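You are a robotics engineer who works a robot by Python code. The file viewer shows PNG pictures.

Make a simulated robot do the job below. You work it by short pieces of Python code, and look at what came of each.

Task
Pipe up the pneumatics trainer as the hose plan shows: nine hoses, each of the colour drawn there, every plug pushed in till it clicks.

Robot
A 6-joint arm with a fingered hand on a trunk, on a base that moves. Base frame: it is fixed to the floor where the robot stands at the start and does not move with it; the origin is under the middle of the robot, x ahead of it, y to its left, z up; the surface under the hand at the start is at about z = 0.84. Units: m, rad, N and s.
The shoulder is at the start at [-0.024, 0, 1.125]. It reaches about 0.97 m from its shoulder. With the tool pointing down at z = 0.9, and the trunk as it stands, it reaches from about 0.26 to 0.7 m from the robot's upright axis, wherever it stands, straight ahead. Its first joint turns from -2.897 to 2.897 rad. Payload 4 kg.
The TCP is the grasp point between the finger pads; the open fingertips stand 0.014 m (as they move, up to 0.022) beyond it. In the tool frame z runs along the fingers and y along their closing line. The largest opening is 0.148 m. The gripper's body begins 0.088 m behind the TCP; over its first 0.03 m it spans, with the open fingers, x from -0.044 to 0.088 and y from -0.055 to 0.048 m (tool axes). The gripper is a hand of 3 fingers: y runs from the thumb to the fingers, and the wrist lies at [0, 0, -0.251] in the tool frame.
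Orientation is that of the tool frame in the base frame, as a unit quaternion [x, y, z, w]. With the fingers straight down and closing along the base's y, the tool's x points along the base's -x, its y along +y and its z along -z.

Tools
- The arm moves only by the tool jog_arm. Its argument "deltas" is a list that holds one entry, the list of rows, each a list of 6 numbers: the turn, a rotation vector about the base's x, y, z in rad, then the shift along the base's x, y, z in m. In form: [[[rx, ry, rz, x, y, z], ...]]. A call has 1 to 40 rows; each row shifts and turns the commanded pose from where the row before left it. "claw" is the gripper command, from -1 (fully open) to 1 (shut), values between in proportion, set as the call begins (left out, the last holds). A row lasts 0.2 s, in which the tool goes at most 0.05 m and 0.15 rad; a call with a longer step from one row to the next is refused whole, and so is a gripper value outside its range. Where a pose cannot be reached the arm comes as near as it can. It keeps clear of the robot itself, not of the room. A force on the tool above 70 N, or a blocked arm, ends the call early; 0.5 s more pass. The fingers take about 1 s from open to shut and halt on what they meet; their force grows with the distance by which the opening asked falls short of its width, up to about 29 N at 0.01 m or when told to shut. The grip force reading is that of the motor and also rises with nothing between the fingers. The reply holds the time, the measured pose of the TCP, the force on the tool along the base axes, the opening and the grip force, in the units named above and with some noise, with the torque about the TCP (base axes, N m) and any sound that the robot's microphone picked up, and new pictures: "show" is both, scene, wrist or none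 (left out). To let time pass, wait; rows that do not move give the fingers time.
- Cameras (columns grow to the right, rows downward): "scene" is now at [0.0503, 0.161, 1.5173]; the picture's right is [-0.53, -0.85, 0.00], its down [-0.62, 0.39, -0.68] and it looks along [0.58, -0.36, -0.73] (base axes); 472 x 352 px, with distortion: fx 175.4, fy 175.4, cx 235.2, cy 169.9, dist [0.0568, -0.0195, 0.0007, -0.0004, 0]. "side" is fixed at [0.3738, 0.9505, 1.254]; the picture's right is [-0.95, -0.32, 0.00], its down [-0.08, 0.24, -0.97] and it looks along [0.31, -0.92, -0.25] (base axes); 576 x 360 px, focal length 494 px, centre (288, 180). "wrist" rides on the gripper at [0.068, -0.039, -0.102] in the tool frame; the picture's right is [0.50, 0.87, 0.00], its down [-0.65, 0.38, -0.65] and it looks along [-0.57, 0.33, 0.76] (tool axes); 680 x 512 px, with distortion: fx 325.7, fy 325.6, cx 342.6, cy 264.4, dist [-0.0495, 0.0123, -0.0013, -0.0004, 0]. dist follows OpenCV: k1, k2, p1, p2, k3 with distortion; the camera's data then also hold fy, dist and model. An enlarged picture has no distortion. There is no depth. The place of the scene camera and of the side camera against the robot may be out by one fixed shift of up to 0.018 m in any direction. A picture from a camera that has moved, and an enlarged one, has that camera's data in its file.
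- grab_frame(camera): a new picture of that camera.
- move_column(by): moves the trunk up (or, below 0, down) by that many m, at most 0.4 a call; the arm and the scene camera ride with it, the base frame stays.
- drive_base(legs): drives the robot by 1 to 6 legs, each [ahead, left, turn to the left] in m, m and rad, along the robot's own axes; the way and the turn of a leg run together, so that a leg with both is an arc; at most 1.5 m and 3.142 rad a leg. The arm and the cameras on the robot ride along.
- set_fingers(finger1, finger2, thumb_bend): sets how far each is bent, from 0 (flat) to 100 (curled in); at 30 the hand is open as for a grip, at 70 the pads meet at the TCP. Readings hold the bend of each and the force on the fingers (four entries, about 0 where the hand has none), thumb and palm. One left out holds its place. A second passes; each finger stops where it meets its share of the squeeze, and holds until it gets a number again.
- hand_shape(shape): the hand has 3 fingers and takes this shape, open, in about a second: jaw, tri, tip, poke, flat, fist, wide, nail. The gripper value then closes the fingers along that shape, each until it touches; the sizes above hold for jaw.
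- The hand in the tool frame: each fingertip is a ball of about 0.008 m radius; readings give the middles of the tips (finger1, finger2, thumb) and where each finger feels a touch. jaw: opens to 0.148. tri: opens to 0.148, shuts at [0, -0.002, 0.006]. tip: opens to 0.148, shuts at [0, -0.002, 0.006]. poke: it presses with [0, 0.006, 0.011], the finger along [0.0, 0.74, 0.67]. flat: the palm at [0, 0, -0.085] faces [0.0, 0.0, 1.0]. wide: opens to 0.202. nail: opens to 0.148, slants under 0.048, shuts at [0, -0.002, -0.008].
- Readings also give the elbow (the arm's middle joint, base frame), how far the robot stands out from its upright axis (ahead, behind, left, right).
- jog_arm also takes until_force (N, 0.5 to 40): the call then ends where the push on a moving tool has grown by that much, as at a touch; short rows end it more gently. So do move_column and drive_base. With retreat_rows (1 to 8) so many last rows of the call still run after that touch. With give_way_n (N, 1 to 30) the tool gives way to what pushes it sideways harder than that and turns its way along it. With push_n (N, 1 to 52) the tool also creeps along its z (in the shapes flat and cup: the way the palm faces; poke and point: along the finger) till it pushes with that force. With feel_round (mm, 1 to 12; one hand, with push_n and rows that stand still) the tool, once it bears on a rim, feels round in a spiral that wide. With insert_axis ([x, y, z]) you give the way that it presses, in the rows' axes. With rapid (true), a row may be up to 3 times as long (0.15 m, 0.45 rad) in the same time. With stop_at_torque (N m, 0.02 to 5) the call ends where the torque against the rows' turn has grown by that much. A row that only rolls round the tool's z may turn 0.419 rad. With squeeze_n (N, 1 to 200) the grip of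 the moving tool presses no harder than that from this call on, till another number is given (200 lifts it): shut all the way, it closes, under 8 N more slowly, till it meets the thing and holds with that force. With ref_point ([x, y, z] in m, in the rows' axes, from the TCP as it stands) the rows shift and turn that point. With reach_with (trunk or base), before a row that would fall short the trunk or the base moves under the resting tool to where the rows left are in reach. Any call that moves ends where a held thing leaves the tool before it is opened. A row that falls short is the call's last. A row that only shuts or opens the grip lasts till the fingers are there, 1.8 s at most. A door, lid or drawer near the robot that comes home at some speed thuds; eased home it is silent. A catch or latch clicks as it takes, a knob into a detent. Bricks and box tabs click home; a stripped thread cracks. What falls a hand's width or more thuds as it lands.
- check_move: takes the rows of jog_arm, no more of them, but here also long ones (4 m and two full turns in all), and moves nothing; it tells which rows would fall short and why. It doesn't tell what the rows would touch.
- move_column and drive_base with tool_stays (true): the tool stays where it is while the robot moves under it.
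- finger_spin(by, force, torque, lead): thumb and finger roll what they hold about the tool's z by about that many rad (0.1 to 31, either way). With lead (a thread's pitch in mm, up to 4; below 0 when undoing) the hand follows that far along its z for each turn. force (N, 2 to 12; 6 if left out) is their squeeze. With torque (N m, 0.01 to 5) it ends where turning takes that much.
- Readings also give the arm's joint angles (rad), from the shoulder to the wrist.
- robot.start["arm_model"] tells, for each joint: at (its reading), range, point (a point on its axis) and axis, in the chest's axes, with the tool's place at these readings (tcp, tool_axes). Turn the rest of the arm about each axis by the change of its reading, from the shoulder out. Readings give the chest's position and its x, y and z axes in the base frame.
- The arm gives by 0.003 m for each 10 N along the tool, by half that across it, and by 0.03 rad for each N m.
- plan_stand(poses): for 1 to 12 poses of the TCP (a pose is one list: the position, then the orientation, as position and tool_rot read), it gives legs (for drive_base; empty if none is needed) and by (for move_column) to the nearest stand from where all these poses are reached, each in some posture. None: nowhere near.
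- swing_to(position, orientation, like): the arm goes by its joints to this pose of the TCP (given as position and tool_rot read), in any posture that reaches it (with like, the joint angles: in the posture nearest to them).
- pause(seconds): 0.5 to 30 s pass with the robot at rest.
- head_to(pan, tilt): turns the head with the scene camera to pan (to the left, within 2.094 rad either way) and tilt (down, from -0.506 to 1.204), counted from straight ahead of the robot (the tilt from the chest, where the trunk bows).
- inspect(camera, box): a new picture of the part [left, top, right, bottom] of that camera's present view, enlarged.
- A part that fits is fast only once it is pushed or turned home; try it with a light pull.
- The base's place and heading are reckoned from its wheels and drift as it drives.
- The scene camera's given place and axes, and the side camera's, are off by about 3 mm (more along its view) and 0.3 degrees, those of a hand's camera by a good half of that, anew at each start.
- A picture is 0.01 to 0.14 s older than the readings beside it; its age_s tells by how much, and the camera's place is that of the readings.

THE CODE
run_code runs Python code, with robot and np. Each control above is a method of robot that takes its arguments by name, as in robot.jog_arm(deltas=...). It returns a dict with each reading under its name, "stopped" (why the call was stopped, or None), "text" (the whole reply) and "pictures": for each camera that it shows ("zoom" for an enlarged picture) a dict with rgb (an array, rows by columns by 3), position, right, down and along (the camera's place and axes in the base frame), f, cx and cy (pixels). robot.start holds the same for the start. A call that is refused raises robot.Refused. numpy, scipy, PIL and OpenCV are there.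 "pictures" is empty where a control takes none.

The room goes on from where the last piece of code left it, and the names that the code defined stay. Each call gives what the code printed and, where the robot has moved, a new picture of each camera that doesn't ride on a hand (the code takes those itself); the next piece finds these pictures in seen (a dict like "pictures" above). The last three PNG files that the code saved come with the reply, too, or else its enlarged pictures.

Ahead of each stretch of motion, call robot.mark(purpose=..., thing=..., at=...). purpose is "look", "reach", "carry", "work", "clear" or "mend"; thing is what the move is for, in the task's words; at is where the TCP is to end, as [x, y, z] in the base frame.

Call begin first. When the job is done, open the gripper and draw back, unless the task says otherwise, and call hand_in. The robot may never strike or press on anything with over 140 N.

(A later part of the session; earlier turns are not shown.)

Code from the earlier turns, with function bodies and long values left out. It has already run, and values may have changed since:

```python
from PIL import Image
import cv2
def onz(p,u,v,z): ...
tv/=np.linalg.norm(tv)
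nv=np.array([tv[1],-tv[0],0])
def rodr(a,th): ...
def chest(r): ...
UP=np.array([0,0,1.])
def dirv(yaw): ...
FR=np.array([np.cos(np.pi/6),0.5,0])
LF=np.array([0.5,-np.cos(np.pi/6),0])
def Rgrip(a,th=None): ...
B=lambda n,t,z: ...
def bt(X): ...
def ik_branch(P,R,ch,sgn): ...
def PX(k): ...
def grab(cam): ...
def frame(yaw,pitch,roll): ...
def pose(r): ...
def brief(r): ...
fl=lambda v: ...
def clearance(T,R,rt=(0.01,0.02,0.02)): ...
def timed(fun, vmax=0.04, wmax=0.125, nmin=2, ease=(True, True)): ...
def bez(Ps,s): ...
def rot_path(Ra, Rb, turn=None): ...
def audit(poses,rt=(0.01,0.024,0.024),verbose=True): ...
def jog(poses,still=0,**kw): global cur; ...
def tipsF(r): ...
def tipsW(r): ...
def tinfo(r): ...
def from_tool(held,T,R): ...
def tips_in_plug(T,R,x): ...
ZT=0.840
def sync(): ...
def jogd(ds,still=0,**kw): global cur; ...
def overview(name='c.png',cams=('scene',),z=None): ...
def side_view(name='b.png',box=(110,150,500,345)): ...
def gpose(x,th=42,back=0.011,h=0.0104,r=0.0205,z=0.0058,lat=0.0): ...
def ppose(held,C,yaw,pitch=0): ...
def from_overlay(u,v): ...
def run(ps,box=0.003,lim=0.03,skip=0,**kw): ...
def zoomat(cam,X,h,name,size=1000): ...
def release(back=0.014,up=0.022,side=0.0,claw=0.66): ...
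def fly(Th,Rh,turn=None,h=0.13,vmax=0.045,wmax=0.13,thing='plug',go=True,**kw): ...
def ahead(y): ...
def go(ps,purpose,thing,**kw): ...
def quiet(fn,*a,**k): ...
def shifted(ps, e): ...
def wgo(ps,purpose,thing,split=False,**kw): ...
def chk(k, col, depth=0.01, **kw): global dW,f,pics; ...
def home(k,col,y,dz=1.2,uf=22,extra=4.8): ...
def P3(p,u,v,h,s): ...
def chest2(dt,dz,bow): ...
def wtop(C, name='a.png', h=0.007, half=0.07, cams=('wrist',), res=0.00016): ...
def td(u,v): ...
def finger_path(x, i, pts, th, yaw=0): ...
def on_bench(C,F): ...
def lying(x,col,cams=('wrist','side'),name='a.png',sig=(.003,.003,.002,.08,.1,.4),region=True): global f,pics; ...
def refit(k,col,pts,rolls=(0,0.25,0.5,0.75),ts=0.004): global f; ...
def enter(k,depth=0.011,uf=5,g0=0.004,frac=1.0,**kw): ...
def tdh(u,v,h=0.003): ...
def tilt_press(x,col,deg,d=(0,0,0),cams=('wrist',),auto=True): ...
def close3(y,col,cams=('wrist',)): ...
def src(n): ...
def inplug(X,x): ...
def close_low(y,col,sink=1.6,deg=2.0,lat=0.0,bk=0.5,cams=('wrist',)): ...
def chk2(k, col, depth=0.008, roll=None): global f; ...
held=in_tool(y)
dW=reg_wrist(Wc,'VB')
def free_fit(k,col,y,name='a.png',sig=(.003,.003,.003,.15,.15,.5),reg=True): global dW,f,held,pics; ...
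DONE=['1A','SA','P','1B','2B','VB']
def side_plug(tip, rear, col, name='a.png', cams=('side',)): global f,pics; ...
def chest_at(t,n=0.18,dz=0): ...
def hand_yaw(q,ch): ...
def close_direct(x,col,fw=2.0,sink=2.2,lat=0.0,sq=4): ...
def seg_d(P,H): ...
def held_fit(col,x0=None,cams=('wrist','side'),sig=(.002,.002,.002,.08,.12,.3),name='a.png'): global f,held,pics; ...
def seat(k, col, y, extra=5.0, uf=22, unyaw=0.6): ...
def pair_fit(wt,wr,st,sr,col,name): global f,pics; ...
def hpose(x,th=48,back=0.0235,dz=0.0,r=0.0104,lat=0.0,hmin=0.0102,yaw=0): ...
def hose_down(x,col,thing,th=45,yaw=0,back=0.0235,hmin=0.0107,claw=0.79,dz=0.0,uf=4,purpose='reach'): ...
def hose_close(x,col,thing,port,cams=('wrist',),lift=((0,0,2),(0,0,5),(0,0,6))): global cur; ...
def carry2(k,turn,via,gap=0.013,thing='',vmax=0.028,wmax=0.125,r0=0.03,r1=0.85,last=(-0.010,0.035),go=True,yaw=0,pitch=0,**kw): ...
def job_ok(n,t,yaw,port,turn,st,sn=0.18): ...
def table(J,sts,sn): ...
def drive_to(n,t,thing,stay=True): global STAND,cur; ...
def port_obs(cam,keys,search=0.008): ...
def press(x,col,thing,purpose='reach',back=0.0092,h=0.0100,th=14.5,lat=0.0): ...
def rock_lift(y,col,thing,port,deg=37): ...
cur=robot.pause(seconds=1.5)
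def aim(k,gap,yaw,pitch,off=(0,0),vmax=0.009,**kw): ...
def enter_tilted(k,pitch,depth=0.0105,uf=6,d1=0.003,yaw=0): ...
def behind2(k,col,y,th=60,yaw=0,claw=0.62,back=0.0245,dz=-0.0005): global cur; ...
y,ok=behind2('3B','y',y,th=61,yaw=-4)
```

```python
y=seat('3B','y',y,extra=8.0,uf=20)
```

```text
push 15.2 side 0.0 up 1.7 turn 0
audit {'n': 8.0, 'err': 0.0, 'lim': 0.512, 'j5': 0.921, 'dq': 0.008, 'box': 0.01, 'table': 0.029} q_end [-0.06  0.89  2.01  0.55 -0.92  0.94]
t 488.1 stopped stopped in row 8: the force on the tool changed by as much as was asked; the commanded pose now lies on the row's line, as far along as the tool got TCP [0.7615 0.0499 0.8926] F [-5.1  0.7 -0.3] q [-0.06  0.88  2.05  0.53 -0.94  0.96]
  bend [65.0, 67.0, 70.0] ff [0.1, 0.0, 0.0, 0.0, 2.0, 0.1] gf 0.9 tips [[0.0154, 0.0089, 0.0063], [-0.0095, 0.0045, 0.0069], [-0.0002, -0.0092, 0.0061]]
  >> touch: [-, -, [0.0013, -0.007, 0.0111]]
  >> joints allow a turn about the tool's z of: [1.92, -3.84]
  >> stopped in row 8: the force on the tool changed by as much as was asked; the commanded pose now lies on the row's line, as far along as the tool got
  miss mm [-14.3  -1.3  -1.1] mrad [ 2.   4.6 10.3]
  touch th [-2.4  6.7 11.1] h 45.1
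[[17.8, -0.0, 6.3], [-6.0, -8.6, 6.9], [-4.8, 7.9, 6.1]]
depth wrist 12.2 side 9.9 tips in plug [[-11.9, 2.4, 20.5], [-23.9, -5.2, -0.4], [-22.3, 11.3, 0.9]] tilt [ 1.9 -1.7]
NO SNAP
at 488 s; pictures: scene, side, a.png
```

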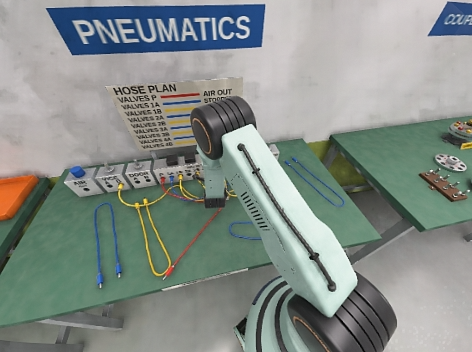

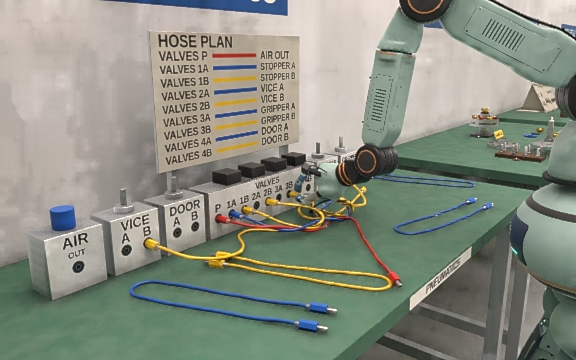

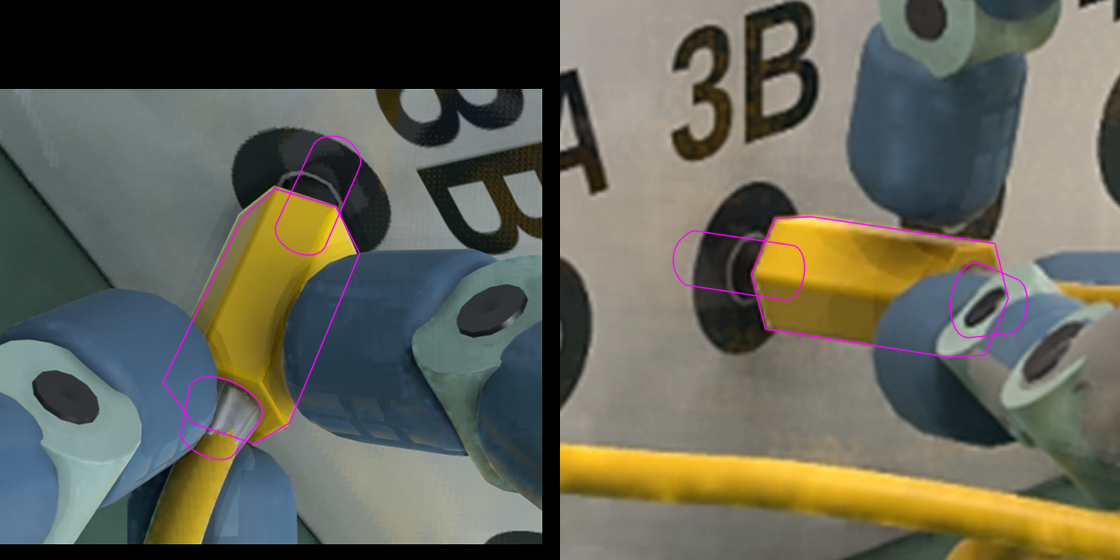

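```python
jogd([(0.5,-1.2,0.2),(1.5,-0.8,0.2),(2,0,0),(2,0,0),(2,0,0),(2,0,0),(1.5,0,0),(1.5,0,0)],until_force=28); print('snap' in cur['text'],tipsF(cur).round(1).tolist()); y=chk('3B','y',depth=0.014)
```

```text
t 490.2 stopped None TCP [0.7706 0.0481 0.891 ] F [-16.6   3.7  -2. ] q [-0.05  0.89  2.03  0.52 -0.92  0.96]
  bend [65.0, 68.0, 69.0] ff [0.0, 1.0, 0.1, 0.0, 11.4, 0.0] gf 6.5 tips [[0.0154, 0.0089, 0.0063], [-0.0095, 0.0045, 0.0069], [-0.0002, -0.0092, 0.0061]]
  >> touch: [-, [-0.005, 0.0057, 0.0121], [0.0024, -0.0068, 0.0105]]
  >> joints allow a turn about the tool's z of: [1.92, -3.84]
  >> heard: snap
  touch f2 [-1.5 -7.4 12.1] h 43.8
  touch th [-1.3  7.1 10.5] h 44.7
  moved [ 6.7 -0.7 -0.5]
True [[17.8, -0.0, 6.3], [-6.0, -8.6, 6.9], [-4.8, 7.9, 6.1]]
depth wrist 15.4 side 19.0 tips in plug [[-8.7, -0.7, 16.1], [-20.9, -7.8, -4.9], [-18.8, 8.6, -3.5]] tilt [4.  3.9]
at 490 s; pictures: scene, side, a.png
```

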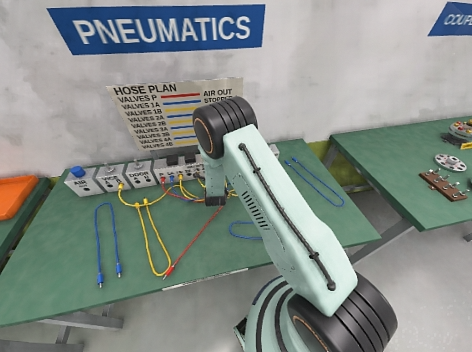

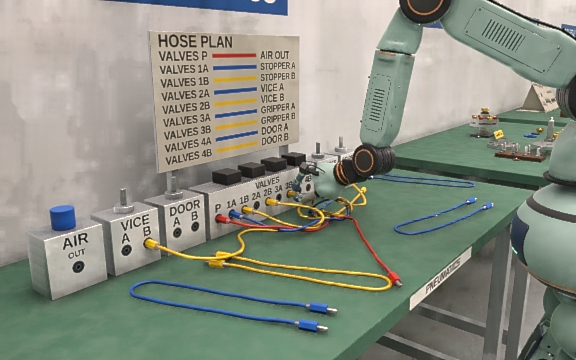

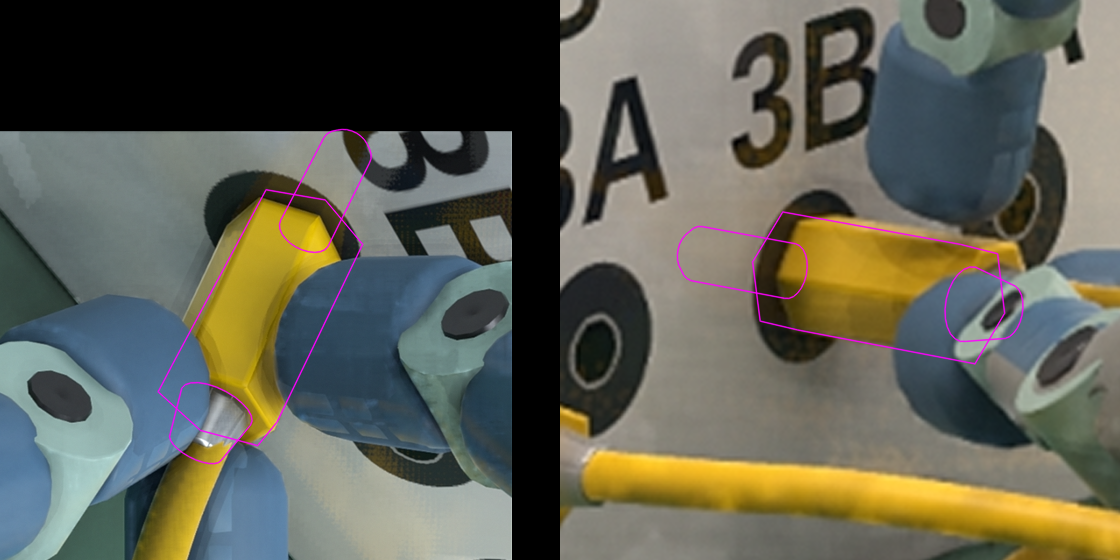

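```python
DONE.append('3B')
release(back=0.012,up=0.034,claw=0.62); side_view('b.png'); overview('c.png');
```

```text
t 491.3 stopped None TCP [0.7628 0.0462 0.9272] F [ 0.5 -0.5 -0.1] q [-0.06  0.79  2.1   0.55 -0.91  0.94]
  bend [63.0, 61.0, 62.0] ff [0.0, 0.0, 0.0, 0.0, 0.0, 0.0] gf 0.1 tips [[0.0188, 0.0108, 0.0064], [-0.0205, 0.0128, 0.0062], [0.0, -0.022, 0.0055]]
  >> joints allow a turn about the tool's z of: [2.094, -3.84]
  moved [-7.7 -1.7 34.9]
at 491 s; pictures: scene, side, b.png, c.png
```

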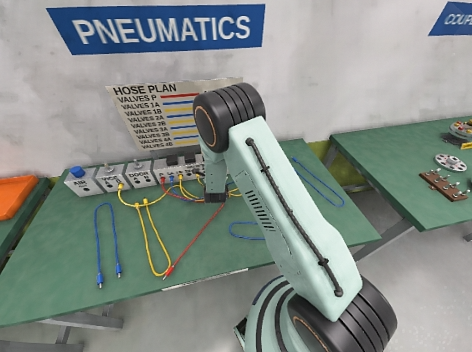

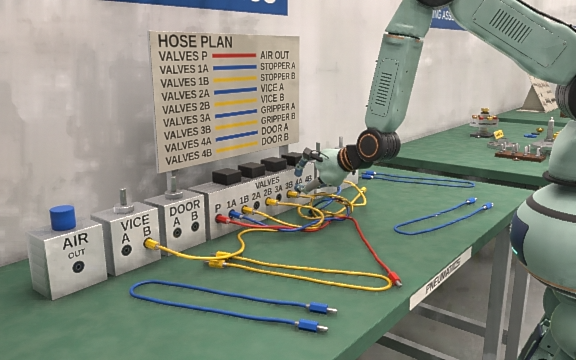

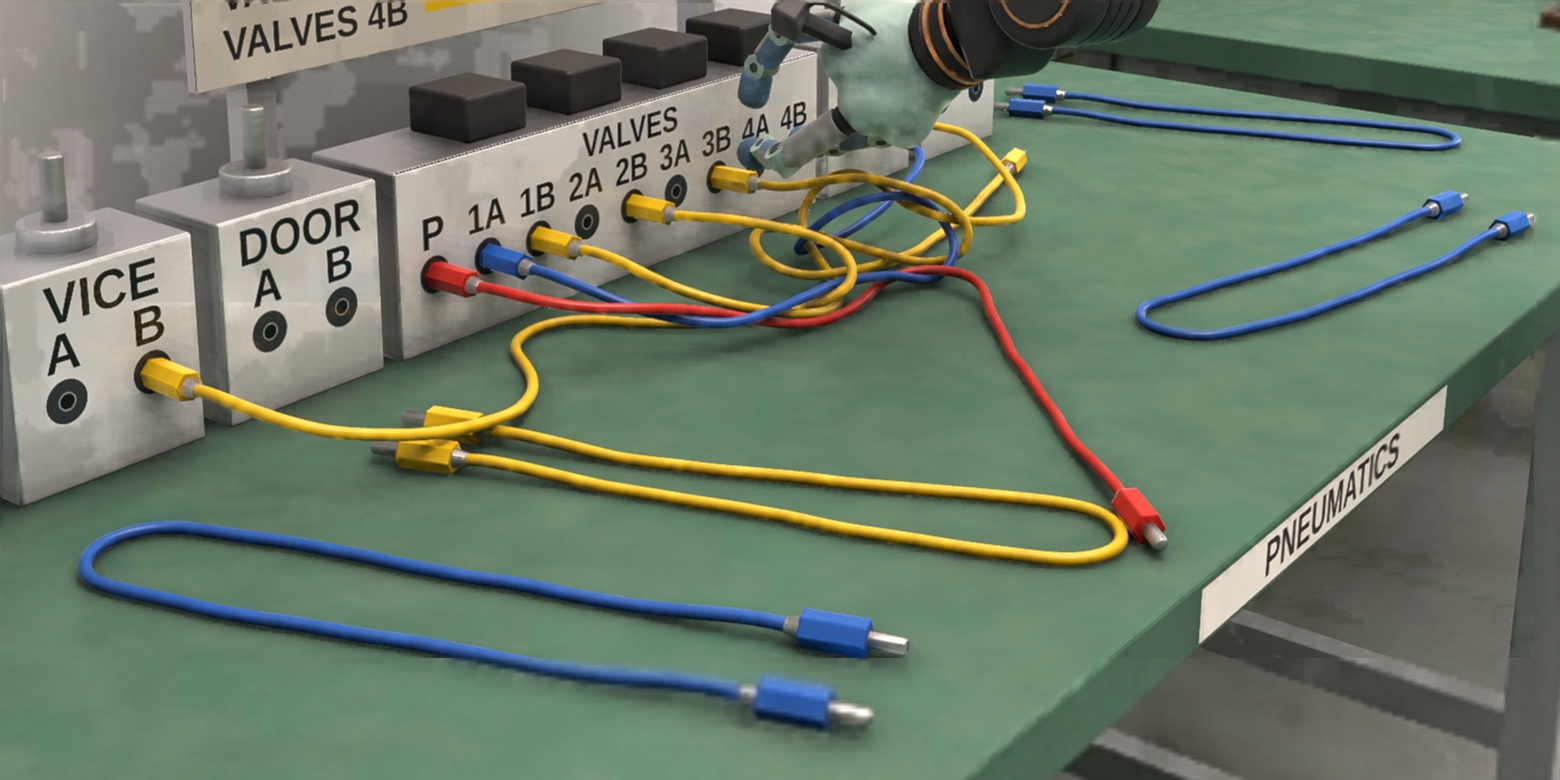

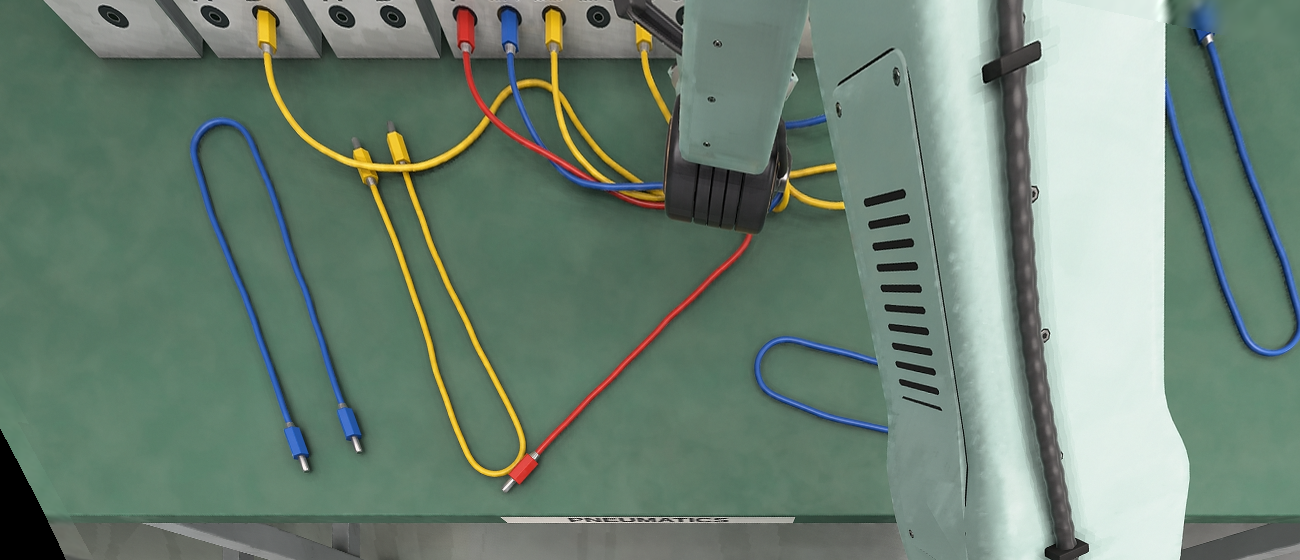

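```python
p=zoomat('side',B(0.73,-0.20,ZT+0.007),24,'b.png'); Wc=grab('wrist'); Image.fromarray(cv2.resize(Wc['rgb'],None,fx=1.5,fy=1.5,interpolation=cv2.INTER_CUBIC)).save('c.png')
```

```text
at 491 s; pictures: b.png, c.png
```

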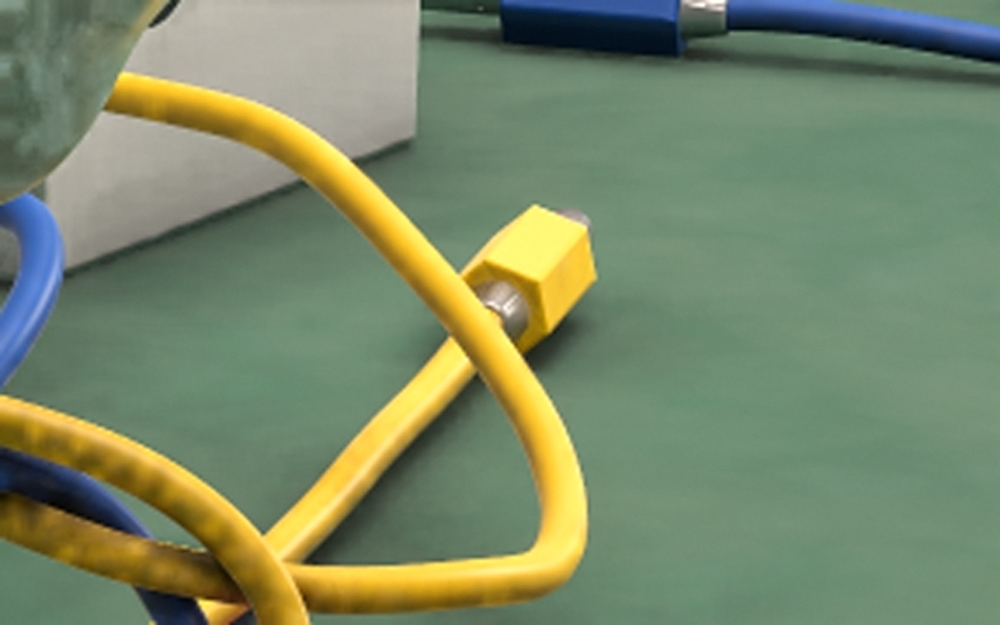

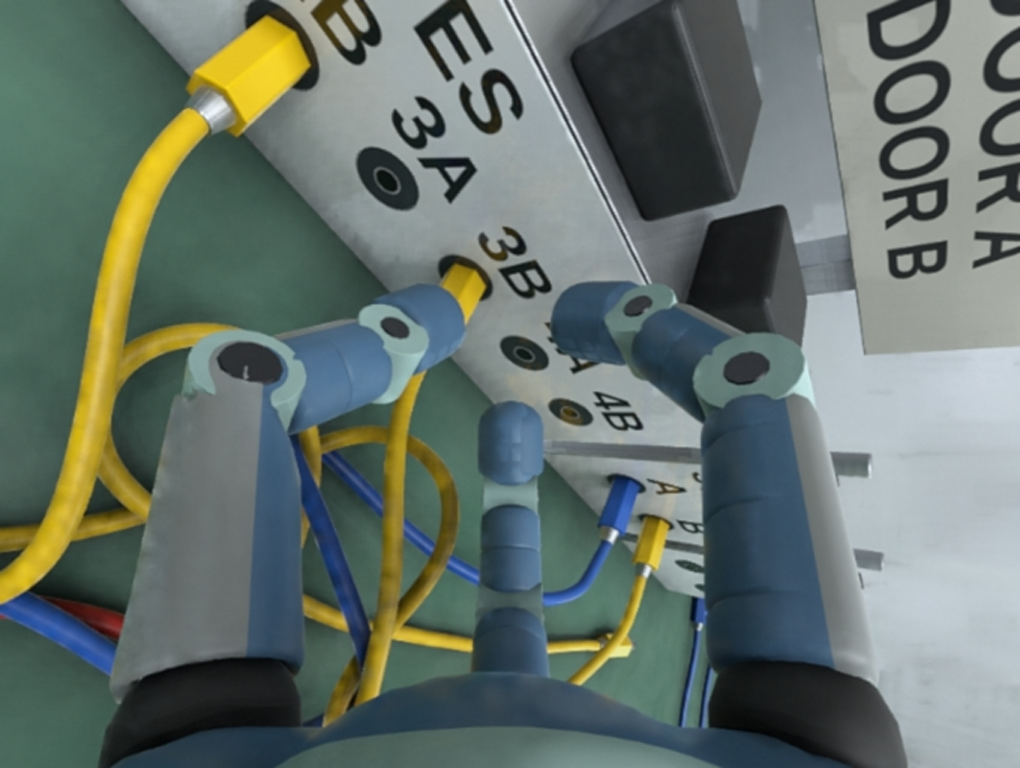

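```python
s=p['rgb'].shape[1]/1000
xb=pair_fit((636/1.5,649/1.5),(597/1.5,643/1.5),(574,226),(490,320),'y','a.png')
for th in (35,42,50): print(th,[round(clearance(*hpose(xb,th=th,yaw=yw),(0.017,0.017,0.017))[0]*1e3) for yw in (0,10,20,30)])
print('press',[round(clearance(*gpose(np.r_[B(n_,-0.26,ZT+.007),np.radians(-90),0,0],th=th),(0.021,)*3)[0]*1e3) for n_ in (0.70,0.69,0.68) for th in (14,52)])
```

```text
[ 0.7402 -0.2194  0.847 ] -75.59432781575725 0.05718050383588719
plug [ 0.7379 -0.2117  0.8484] [-73.7   0.6  16.3] [85, 68] 0.37
35 [-1, 7, 15, 26]
42 [1, 9, 21, 34]
50 [-1, 12, 27, 43]
press [17, 10, 25, 20, 34, 29]
at 491 s; pictures: a.png
```

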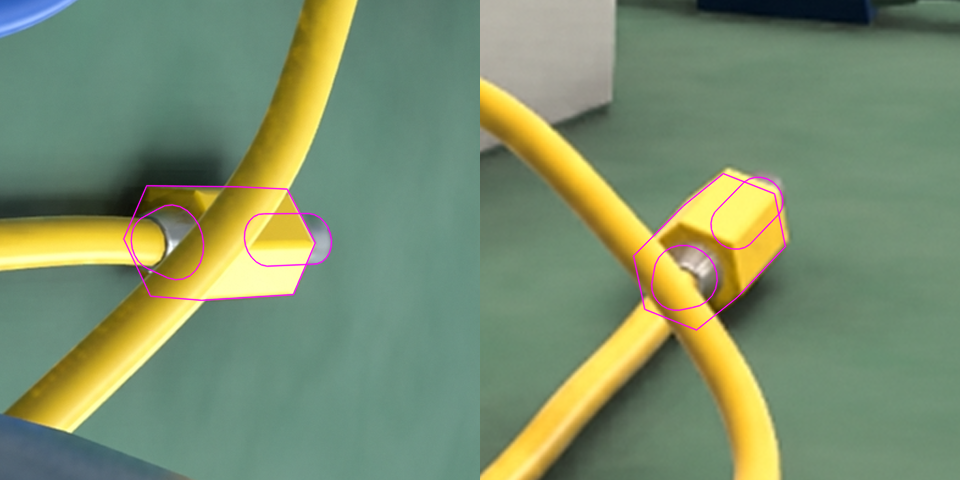

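```python
Th,Rh=hpose(xb,th=36,yaw=19,back=0.025); Th=Th+0.036*UP
ok=fly(Th,Rh,h=0.115,vmax=0.04,wmax=0.13,thing='yellow hose plug (for GRIPPER B)',claw=0.74)
if ok: xb=lying(xb,'y',cams=('wrist',),sig=(.003,.003,.0005,.06,.03,.2)); Image.fromarray(grab('wrist')['rgb']).save('b.png')
```

```text
audit {'n': 10.0, 'err': 0.0, 'lim': 0.446, 'j5': 0.515, 'dq': 0.165, 'box': 0.022, 'table': 0.032} q_end [ 0.28  0.75  1.9   1.7  -0.51  0.27]
t 493.8 stopped None TCP [ 0.7317 -0.1891  0.8948] F [ 0.4  0.  -0.6] q [ 0.28  0.75  1.89  1.72 -0.52  0.24]
  bend [65.0, 65.0, 65.0] ff [0.1, 0.1, 0.1, 0.1, 0.0, 0.0] gf 0.0 tips [[0.0148, 0.0091, 0.0062], [-0.0153, 0.0078, 0.0063], [-0.0013, -0.0185, 0.0057]]
  >> joints allow a turn about the tool's z of: [2.793, -3.142]
  miss mm [ 0.5 -0.8  0.7] mrad [1.2 5.7 3.8]
plug [ 0.7391 -0.2144  0.8479] [-74.1  -0.6  16.5] [100] 0.25
[[-10.5, 5.9, 52.2], [-26.2, -14.5, 36.5], [-37.3, 13.1, 36.3]] [60.  44.4 44.1]
at 494 s; pictures: scene, side, a.png, b.png
```

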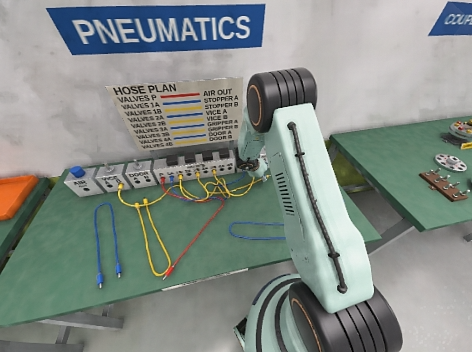

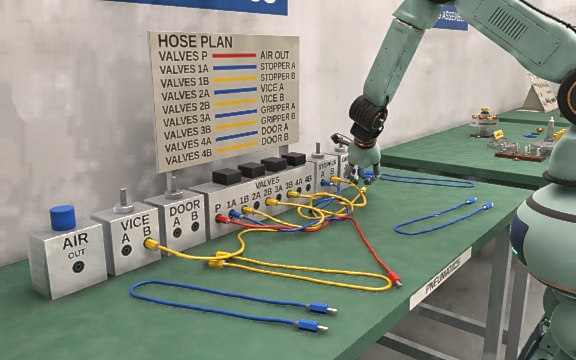

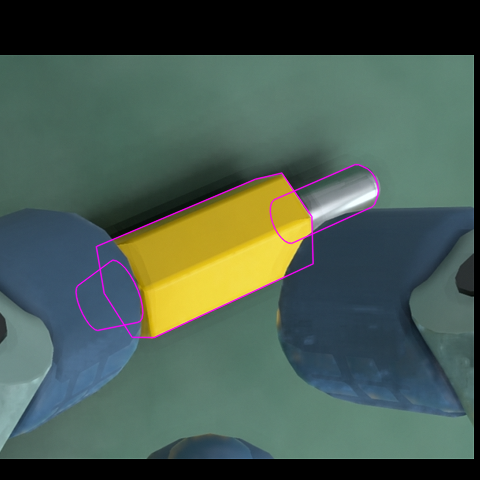

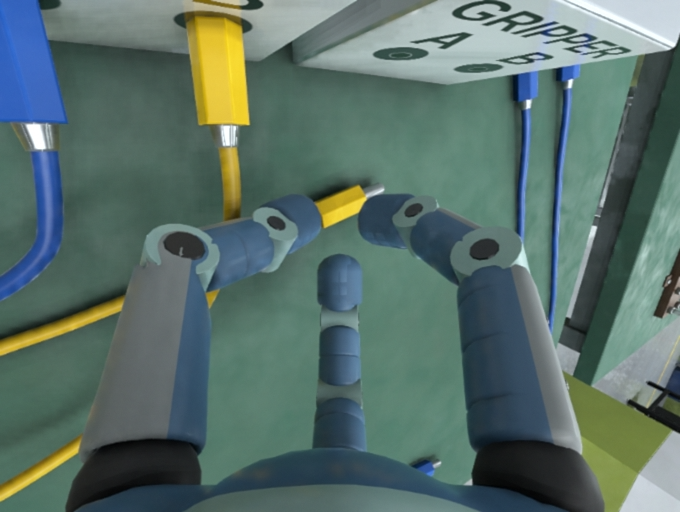

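```python
xb=hose_down(xb,'y','yellow hose plug (for GRIPPER B)',th=36,yaw=19,back=0.026,hmin=0.0115,claw=0.75,uf=None)
if np.linalg.norm(cur['wrist_force'])<6:
    cur=robot.set_fingers(finger1=65,finger2=70,thumb_bend=70); brief(cur); tinfo(cur); print(tipsF(cur).round(1).tolist())
    y=held_fit('y',xb,cams=('wrist',),name='b.png',sig=(.002,.002,.001,.1,.06,.3))
```

```text
audit {'n': 5.0, 'err': 0.0, 'lim': 0.676, 'j5': 0.513, 'dq': 0.038, 'box': 0.015, 'table': -0.003} q_end [ 0.28  0.83  1.87  1.61 -0.51  0.38]
t 495.2 stopped None TCP [ 0.7319 -0.19    0.8617] F [1.  1.3 6.9] q [ 0.29  0.83  1.87  1.61 -0.51  0.39]
  bend [65.0, 65.0, 65.0] ff [0.1, 0.0, 0.0, 0.0, 0.0, 0.0] gf 0.1 tips [[0.0148, 0.0091, 0.0062], [-0.0153, 0.0078, 0.0063], [-0.0002, -0.0159, 0.0059]]
  >> joints allow a turn about the tool's z of: [2.618, -3.316]
  miss mm [-0.7  0.3  2. ] mrad [ 6.8 -7.5  1.6]
plug [ 0.7381 -0.2138  0.8492] [-74.4   5.6  13.9] [66] 0.38
[[-8.8, 6.0, 20.0], [-24.6, -14.1, 4.1], [-33.2, 12.6, 5.4]] [29.2 13.3 14.6]
[[-6.8, 6.0, 20.8], [-24.1, -14.1, 6.5], [-32.5, 12.6, 8.6]]
at 495 s; pictures: scene, side, a.png
```

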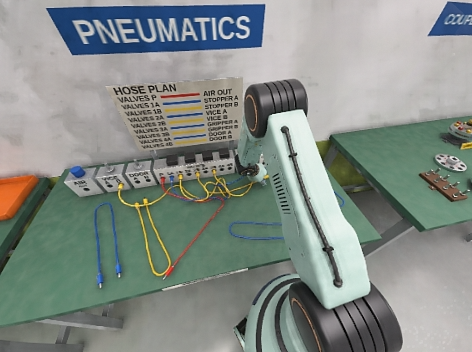

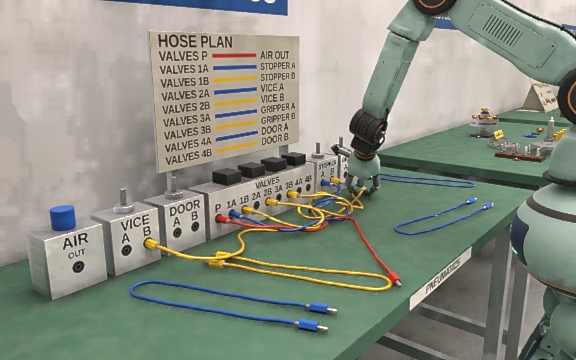

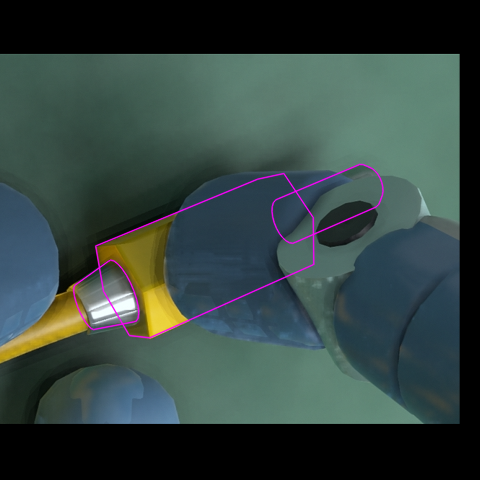

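```python
Ta,Ra=pose(cur); l=Ra@LF; l[2]=0; l/=np.linalg.norm(l); P=tipsW(cur)[1:].mean(0); a=dirv(xb[3])
ps=[(P+rodr(l,np.radians(10*s))@(Ta-P)+0.002*s*a,rodr(l,np.radians(10*s))@Ra) for s in (0.5,1)]; audit(ps,(0.017,)*3); jog(ps); sync()
cur=robot.set_fingers(finger1=65,finger2=70,thumb_bend=70); brief(cur); tinfo(cur); print(tipsF(cur).round(1).tolist(),((tipsW(cur)[:,2]-ZT)*1e3).round(1))
x0=xb.copy(); x0[4]=0.02; x0[2]=ZT+0.008; y=held_fit('y',x0,cams=('wrist',),name='a.png',sig=(.003,.003,.001,.1,.06,.3)); Image.fromarray(grab('wrist')['rgb']).save('b.png')
```

```text
audit {'n': 2.0, 'err': 0.0, 'lim': 0.719, 'j5': 0.388, 'dq': 0.286, 'box': 0.006, 'table': 0.003} q_end [ 0.35  0.8   1.81  2.06 -0.39 -0.12]
t 496.1 stopped None TCP [ 0.732  -0.1933  0.8613] F [-3.6  0.7  4.2] q [ 0.35  0.81  1.81  2.04 -0.39 -0.11]
  bend [65.0, 65.0, 65.0] ff [0.9, 0.0, 0.1, 0.0, 0.0, 0.0] gf 0.0 tips [[0.0148, 0.0091, 0.0062], [-0.0153, 0.0078, 0.0063], [0.0002, -0.0181, 0.006]]
  >> touch: [[0.0117, 0.0109, 0.0144], -, -]
  >> joints allow a turn about the tool's z of: [3.142, -2.793]
  miss mm [-1.3 -1.1 -2. ] mrad [-6.3  0.1  3.2]
t 497.5 stopped None TCP [ 0.7342 -0.1914  0.8604] F [-2.   2.1  4.5] q [ 0.35  0.81  1.8   2.05 -0.39 -0.11]
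  bend [66.0, 68.0, 69.0] ff [1.8, 0.0, 0.0, 0.1, 0.0, 0.0] gf 0.8 tips [[0.0141, 0.0075, 0.0056], [-0.0092, 0.005, 0.0071], [0.0001, -0.0102, 0.0059]]
  >> mean force: [-1.41, 2.75, 4.23]
  >> touch: [[0.0111, 0.0116, 0.0148], -, -]
  touch f1 [15.4 -4.5 14.8] h 13.9
[[16.0, 0.6, 5.6], [-5.5, -8.9, 7.1], [-5.0, 8.9, 5.9]] [22.5 11.6 12.9]
plug [ 0.7412 -0.2153  0.8472] [-71.5   0.1   5.9] [62] 0.37
tips [[-7.9, 5.6, 17.0], [-23.0, -8.7, 6.1], [-28.2, 8.4, 7.5]] pitch in hand 63.9 yaw -16.4
at 498 s; pictures: scene, side, a.png, b.png
```

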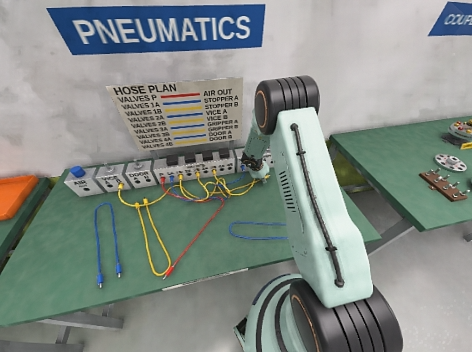

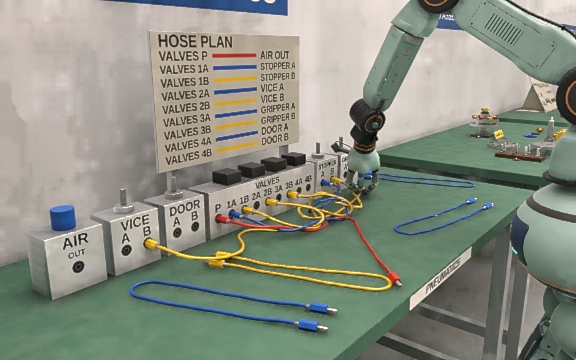

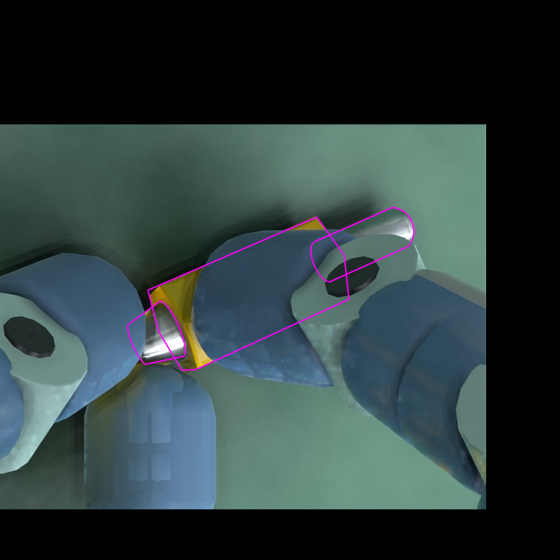

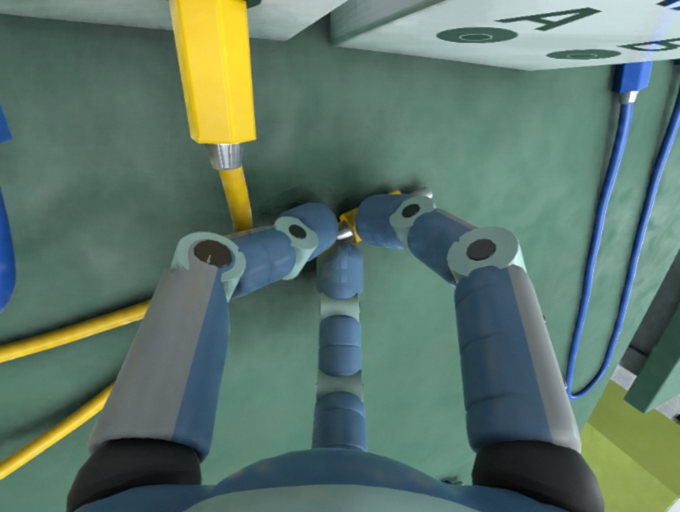

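```python
Ta,Ra=pose(cur); ref=np.mean(cur['fingertips'][1:],0); P0=Ta+Ra@ref; l=Ra@LF; hy0=np.degrees(np.arctan2(-l@nv,l@tv)); print(hy0,bt(P0))
h1=ZT+0.0118; ctrl=[P0,B(0.727,-0.215,h1+0.0005),B(0.70,-0.245,h1),B(0.675,-0.275,h1)]
def fun(s):
    u=np.clip((s-0.12)/0.85,0,1); R=Rgrip(dirv(np.radians(hy0+(-93-hy0)*u)),np.radians(26+6*min(1,s/0.3))); return bez(ctrl,s)-R@ref,R
ps=timed(fun,vmax=0.012,wmax=0.1); au=audit(ps,(0.016,0.011,0.011))
robot.mark(purpose='work',thing='slide the yellow hose plug clear of the blocks',at=fl(ps[-1][0]))
if au['box']>0.004 and au['lim']>0.05: jog(ps,until_force=6); tinfo(cur); sync()
print(tipsF(cur).round(1).tolist()); y=held_fit('y',cams=('wrist','side'),sig=(.004,.004,.001,.2,.06,.4))
```

```text
-55.10179098680107 [ 0.7329 -0.191   0.8539]
audit {'n': 11.0, 'err': 0.0, 'lim': 0.627, 'j5': 0.402, 'dq': 0.139, 'box': 0.008, 'table': 0.001} q_end [ 0.43  0.86  1.74  2.23 -0.69  0.24]
t 500.7 stopped stopped in row 7: the force on the tool changed by as much as was asked; the commanded pose now lies on the row's line, as far along as the tool got TCP [ 0.7029 -0.2423  0.859 ] F [-0.3  0.6  3.7] q [ 0.37  0.85  1.78  2.07 -0.59  0.2 ]
  bend [65.0, 69.0, 70.0] ff [2.8, 0.0, 0.1, 0.0, 0.1, 0.0] gf 1.1 tips [[0.0115, 0.0116, 0.0063], [-0.0079, 0.0046, 0.0068], [0.0, -0.0086, 0.0057]]
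  >> touch: [[0.0133, 0.0065, 0.0142], -, -]
  >> joints allow a turn about the tool's z of: [2.793, -3.142]
  >> stopped in row 7: the force on the tool changed by as much as was asked; the commanded pose now lies on the row's line, as far along as the tool got
  miss mm [28.  33.7 -1.1] mrad [  2.1   0.8 272.7]
  touch f1 [14.8  1.  14.2] h 14.7
[[15.8, -4.3, 6.3], [-4.5, -7.9, 6.8], [-4.3, 7.4, 5.7]]
plug [ 0.7063 -0.2679  0.8468] [-84.3   1.6   4.9] [108, 0] 0.35
tips [[-8.3, -1.9, 15.9], [-25.0, -7.5, 5.2], [-27.1, 7.7, 6.3]] pitch in hand 59.7 yaw -6.8
at 501 s; pictures: scene, side, a.png
```

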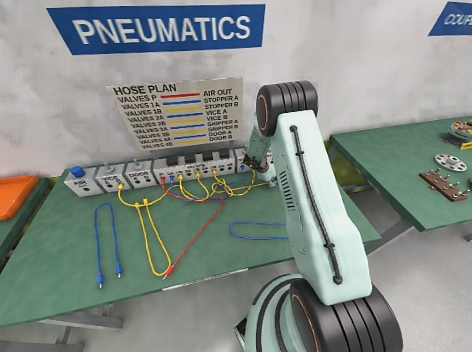

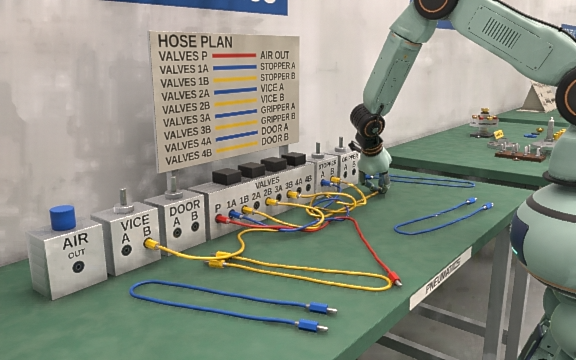

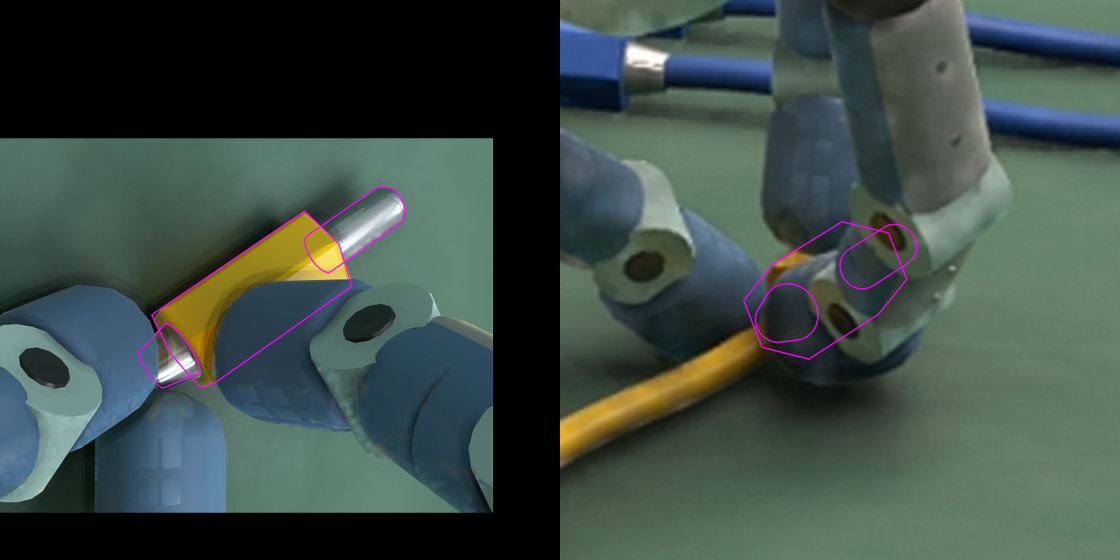

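```python
xb=y.copy(); xb[2]=ZT+0.007; xb[4]=0
Th,Rh=gpose(xb,th=22,back=0.0092,h=0.0108); Th=Th+0.015*UP; Ta,Ra=pose(cur); rp=rot_path(Ra,Rh)
ps=[(Ta+0.003*UP,Ra),(Ta+0.011*UP+0.2*(Th-Ta)*[1,1,0],rp(0.3)),(Th-0.3*(Th-Ta)*[1,1,0],rp(0.7)),(Th,Rh)]; audit(ps,(0.021,)*3)
ok=go(ps,'reach','yellow hose plug (for GRIPPER B)',claw=0.66)
xb=lying(xb,'y',cams=('wrist',),sig=(.003,.003,.0005,.06,.03,.2))
print([round(clearance(*gpose(xb,th=th,back=0.009),(0.021,)*3)[0]*1e3) for th in (14,30,52)],ik_branch(*gpose(xb,th=14.5,back=0.009),chest(cur),-1).round(2))
```

```text
audit {'n': 4.0, 'err': 0.0, 'lim': 0.371, 'j5': 0.582, 'dq': 0.165, 'box': 0.014, 'table': 0.001} q_end [ 0.49  0.82  1.69  2.49 -0.58 -0.2 ]
t 502.0 stopped None TCP [ 0.7051 -0.265   0.8722] F [-0.3  0.7  0.5] q [ 0.49  0.82  1.69  2.49 -0.58 -0.2 ]
  bend [63.0, 64.0, 63.0] ff [0.0, 0.1, 0.0, 0.0, 0.0, 0.0] gf 0.0 tips [[0.0183, 0.0106, 0.0063], [-0.0179, 0.0105, 0.0048], [0.0002, -0.0204, 0.006]]
  >> joints allow a turn about the tool's z of: [3.142, -2.793]
  miss mm [-1.1  1.  -2.8] mrad [ 3.2  1.1 -1.3]
plug [ 0.7122 -0.2662  0.8472] [-87.    0.1   2.5] [12] 0.12
[[20.5, -5.6, 27.7], [-8.3, -25.0, 17.4], [-9.3, 10.8, 16.4]] [34.9 24.6 23.5]
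[6, 8, 3] [ 0.54  0.86  1.62  2.75 -0.58 -0.43]
at 502 s; pictures: scene, side, a.png
```

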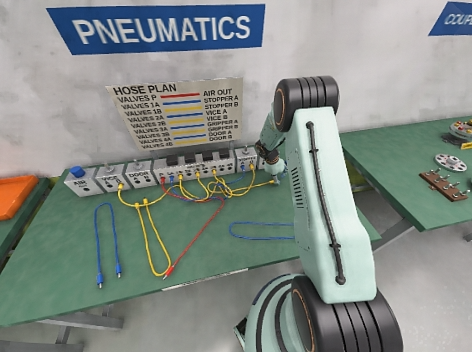

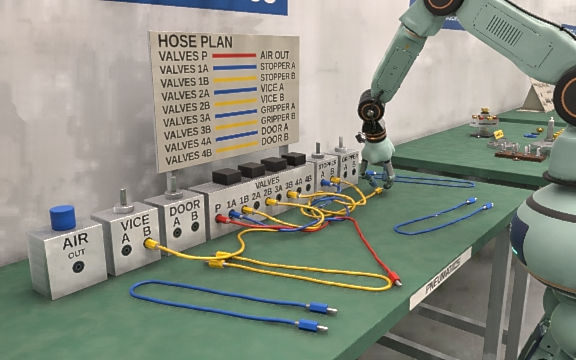

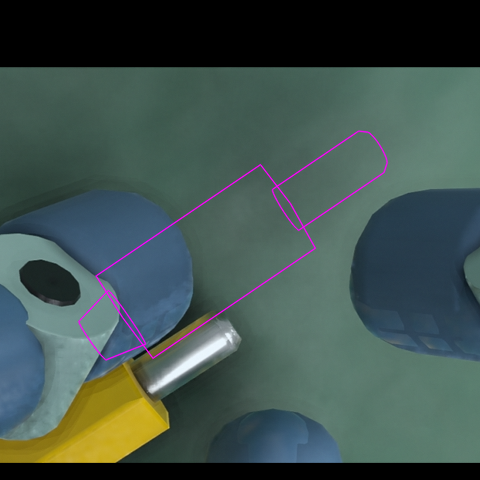

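```python
pp,uv,_=from_overlay(225,337); Xt=onz(pp,*uv,ZT+0.007); pp,uv,_=from_overlay(148,385); Xf=onz(pp,*uv,ZT+0.007)
d=(Xt-Xf)/np.linalg.norm(Xt-Xf); x0=np.r_[Xt-0.03*d,np.arctan2(d@tv,d@nv),0,0]; print(bt(x0[:3]),np.degrees(x0[3]))
xb=lying(x0,'y',cams=('wrist',),sig=(.002,.002,.0005,.06,.03,.3))
print([round(clearance(*gpose(xb,th=th,back=0.009),(0.021,)*3)[0]*1e3) for th in (14,30,52)],ik_branch(*gpose(xb,th=14.5,back=0.009),chest(cur),-1).round(2))
zoomat('side',B(0.69,-0.05,ZT+0.02),60,'b.png',1200); zoomat('scene',B(0.69,0.0,ZT+0.01),42,'c.png',1200);
```

```text
[ 0.6998 -0.2331  0.847 ] -89.55641327736917
plug [ 0.7009 -0.2349  0.8481] [-87.2   2.2  13.1] [111] 0.29
[[52.4, 4.2, 26.7], [23.6, -15.3, 16.5], [22.5, 20.5, 15.4]] [34.9 24.6 23.5]
[16, 18, 13] [ 0.49  0.83  1.68  2.73 -0.56 -0.35]
at 502 s; pictures: a.png, b.png, c.png
```

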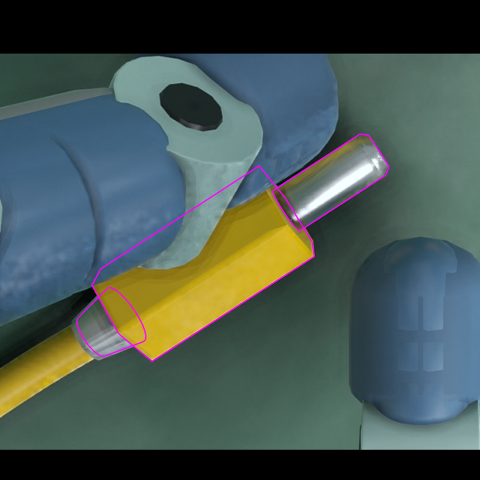

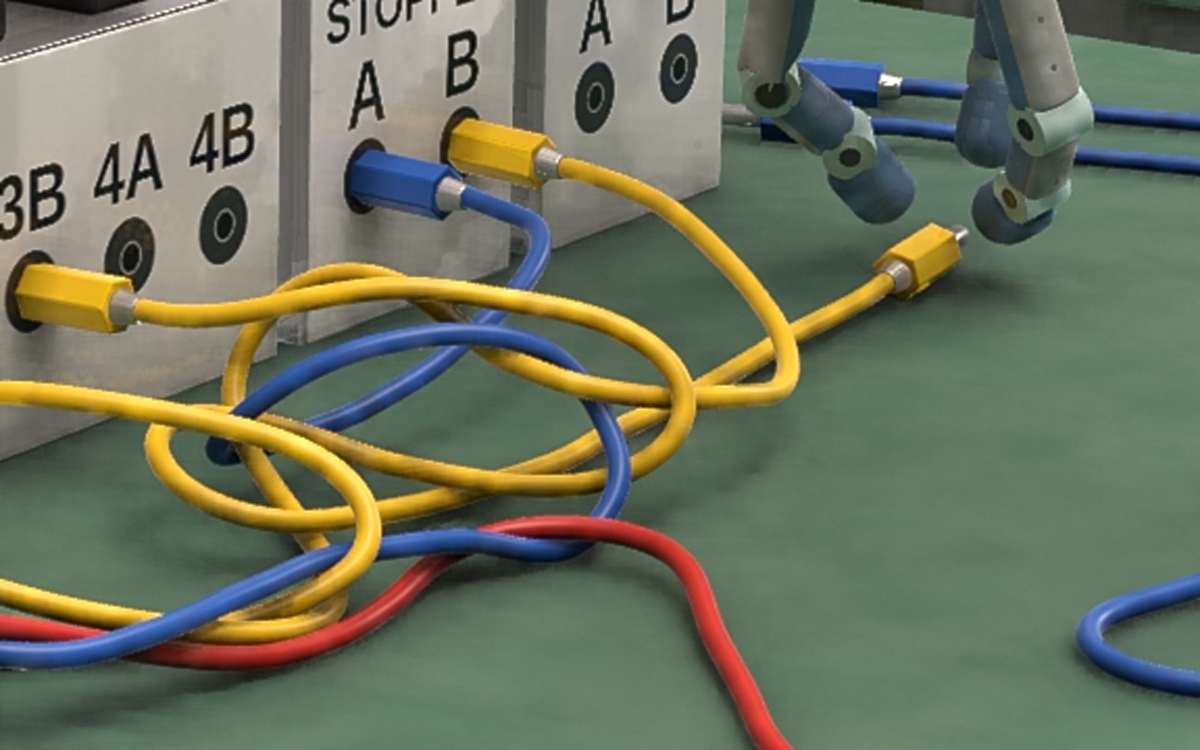

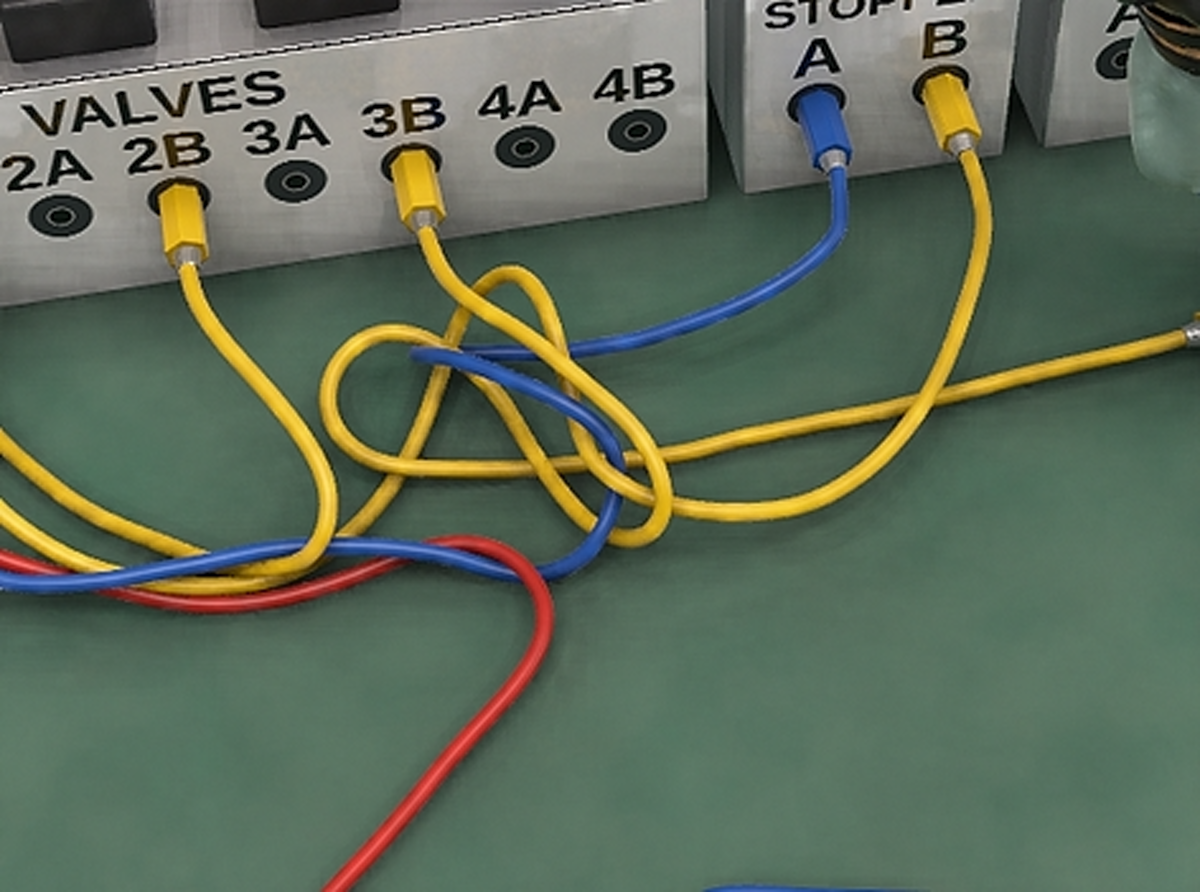

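```python
def press_close(x,col,thing,purpose='reach',**kw):
    y,good=press(x,col,thing,purpose,**kw)
    if good:
        lat=-tips_in_plug(*pose(cur),np.r_[y[:5],0])[1:,1].mean()*0.7; y=close_low(y,col,lat=lat)
    return y,good
y,good=press_close(xb,'y','yellow hose plug (for GRIPPER B)',back=0.0088)
```

```text
audit {'n': 6.0, 'err': 0.0, 'lim': 0.133, 'j5': 0.559, 'dq': 0.097, 'box': 0.015, 'table': -0.002} q_end [ 0.49  0.83  1.68  2.73 -0.56 -0.35]
t 503.5 stopped None TCP [ 0.7016 -0.2345  0.8587] F [-0.1 -1.4  3.4] q [ 0.48  0.83  1.69  2.72 -0.56 -0.34]
  bend [63.0, 64.0, 63.0] ff [3.5, 0.1, 0.0, 0.1, 0.0, 0.1] gf 0.1 tips [[0.0183, 0.0106, 0.0063], [-0.0179, 0.0105, 0.0048], [0.0002, -0.0204, 0.006]]
  >> touch: [[0.0177, 0.0081, 0.0138], -, -]
  >> joints allow a turn about the tool's z of: [3.316, -2.618]
  miss mm [0.7 0.1 0.5] mrad [-5.4 -1.4  2.8]
  touch f1 [19.4  1.8 13.8] h 10.2
plug [ 0.7038 -0.2348  0.8491] [-90.4 -11.1  -1. ] [114] 0.3
[[21.4, -1.4, 8.8], [-8.2, -21.2, 2.2], [-9.7, 14.6, 1.0]] [17.9 11.3 10.1]
pitched [[19.3, -1.4, 12.8], [-8.5, -21.2, 0.6], [-9.8, 14.6, -0.8]]
CHECK
at 504 s; pictures: scene, side, a.png
```

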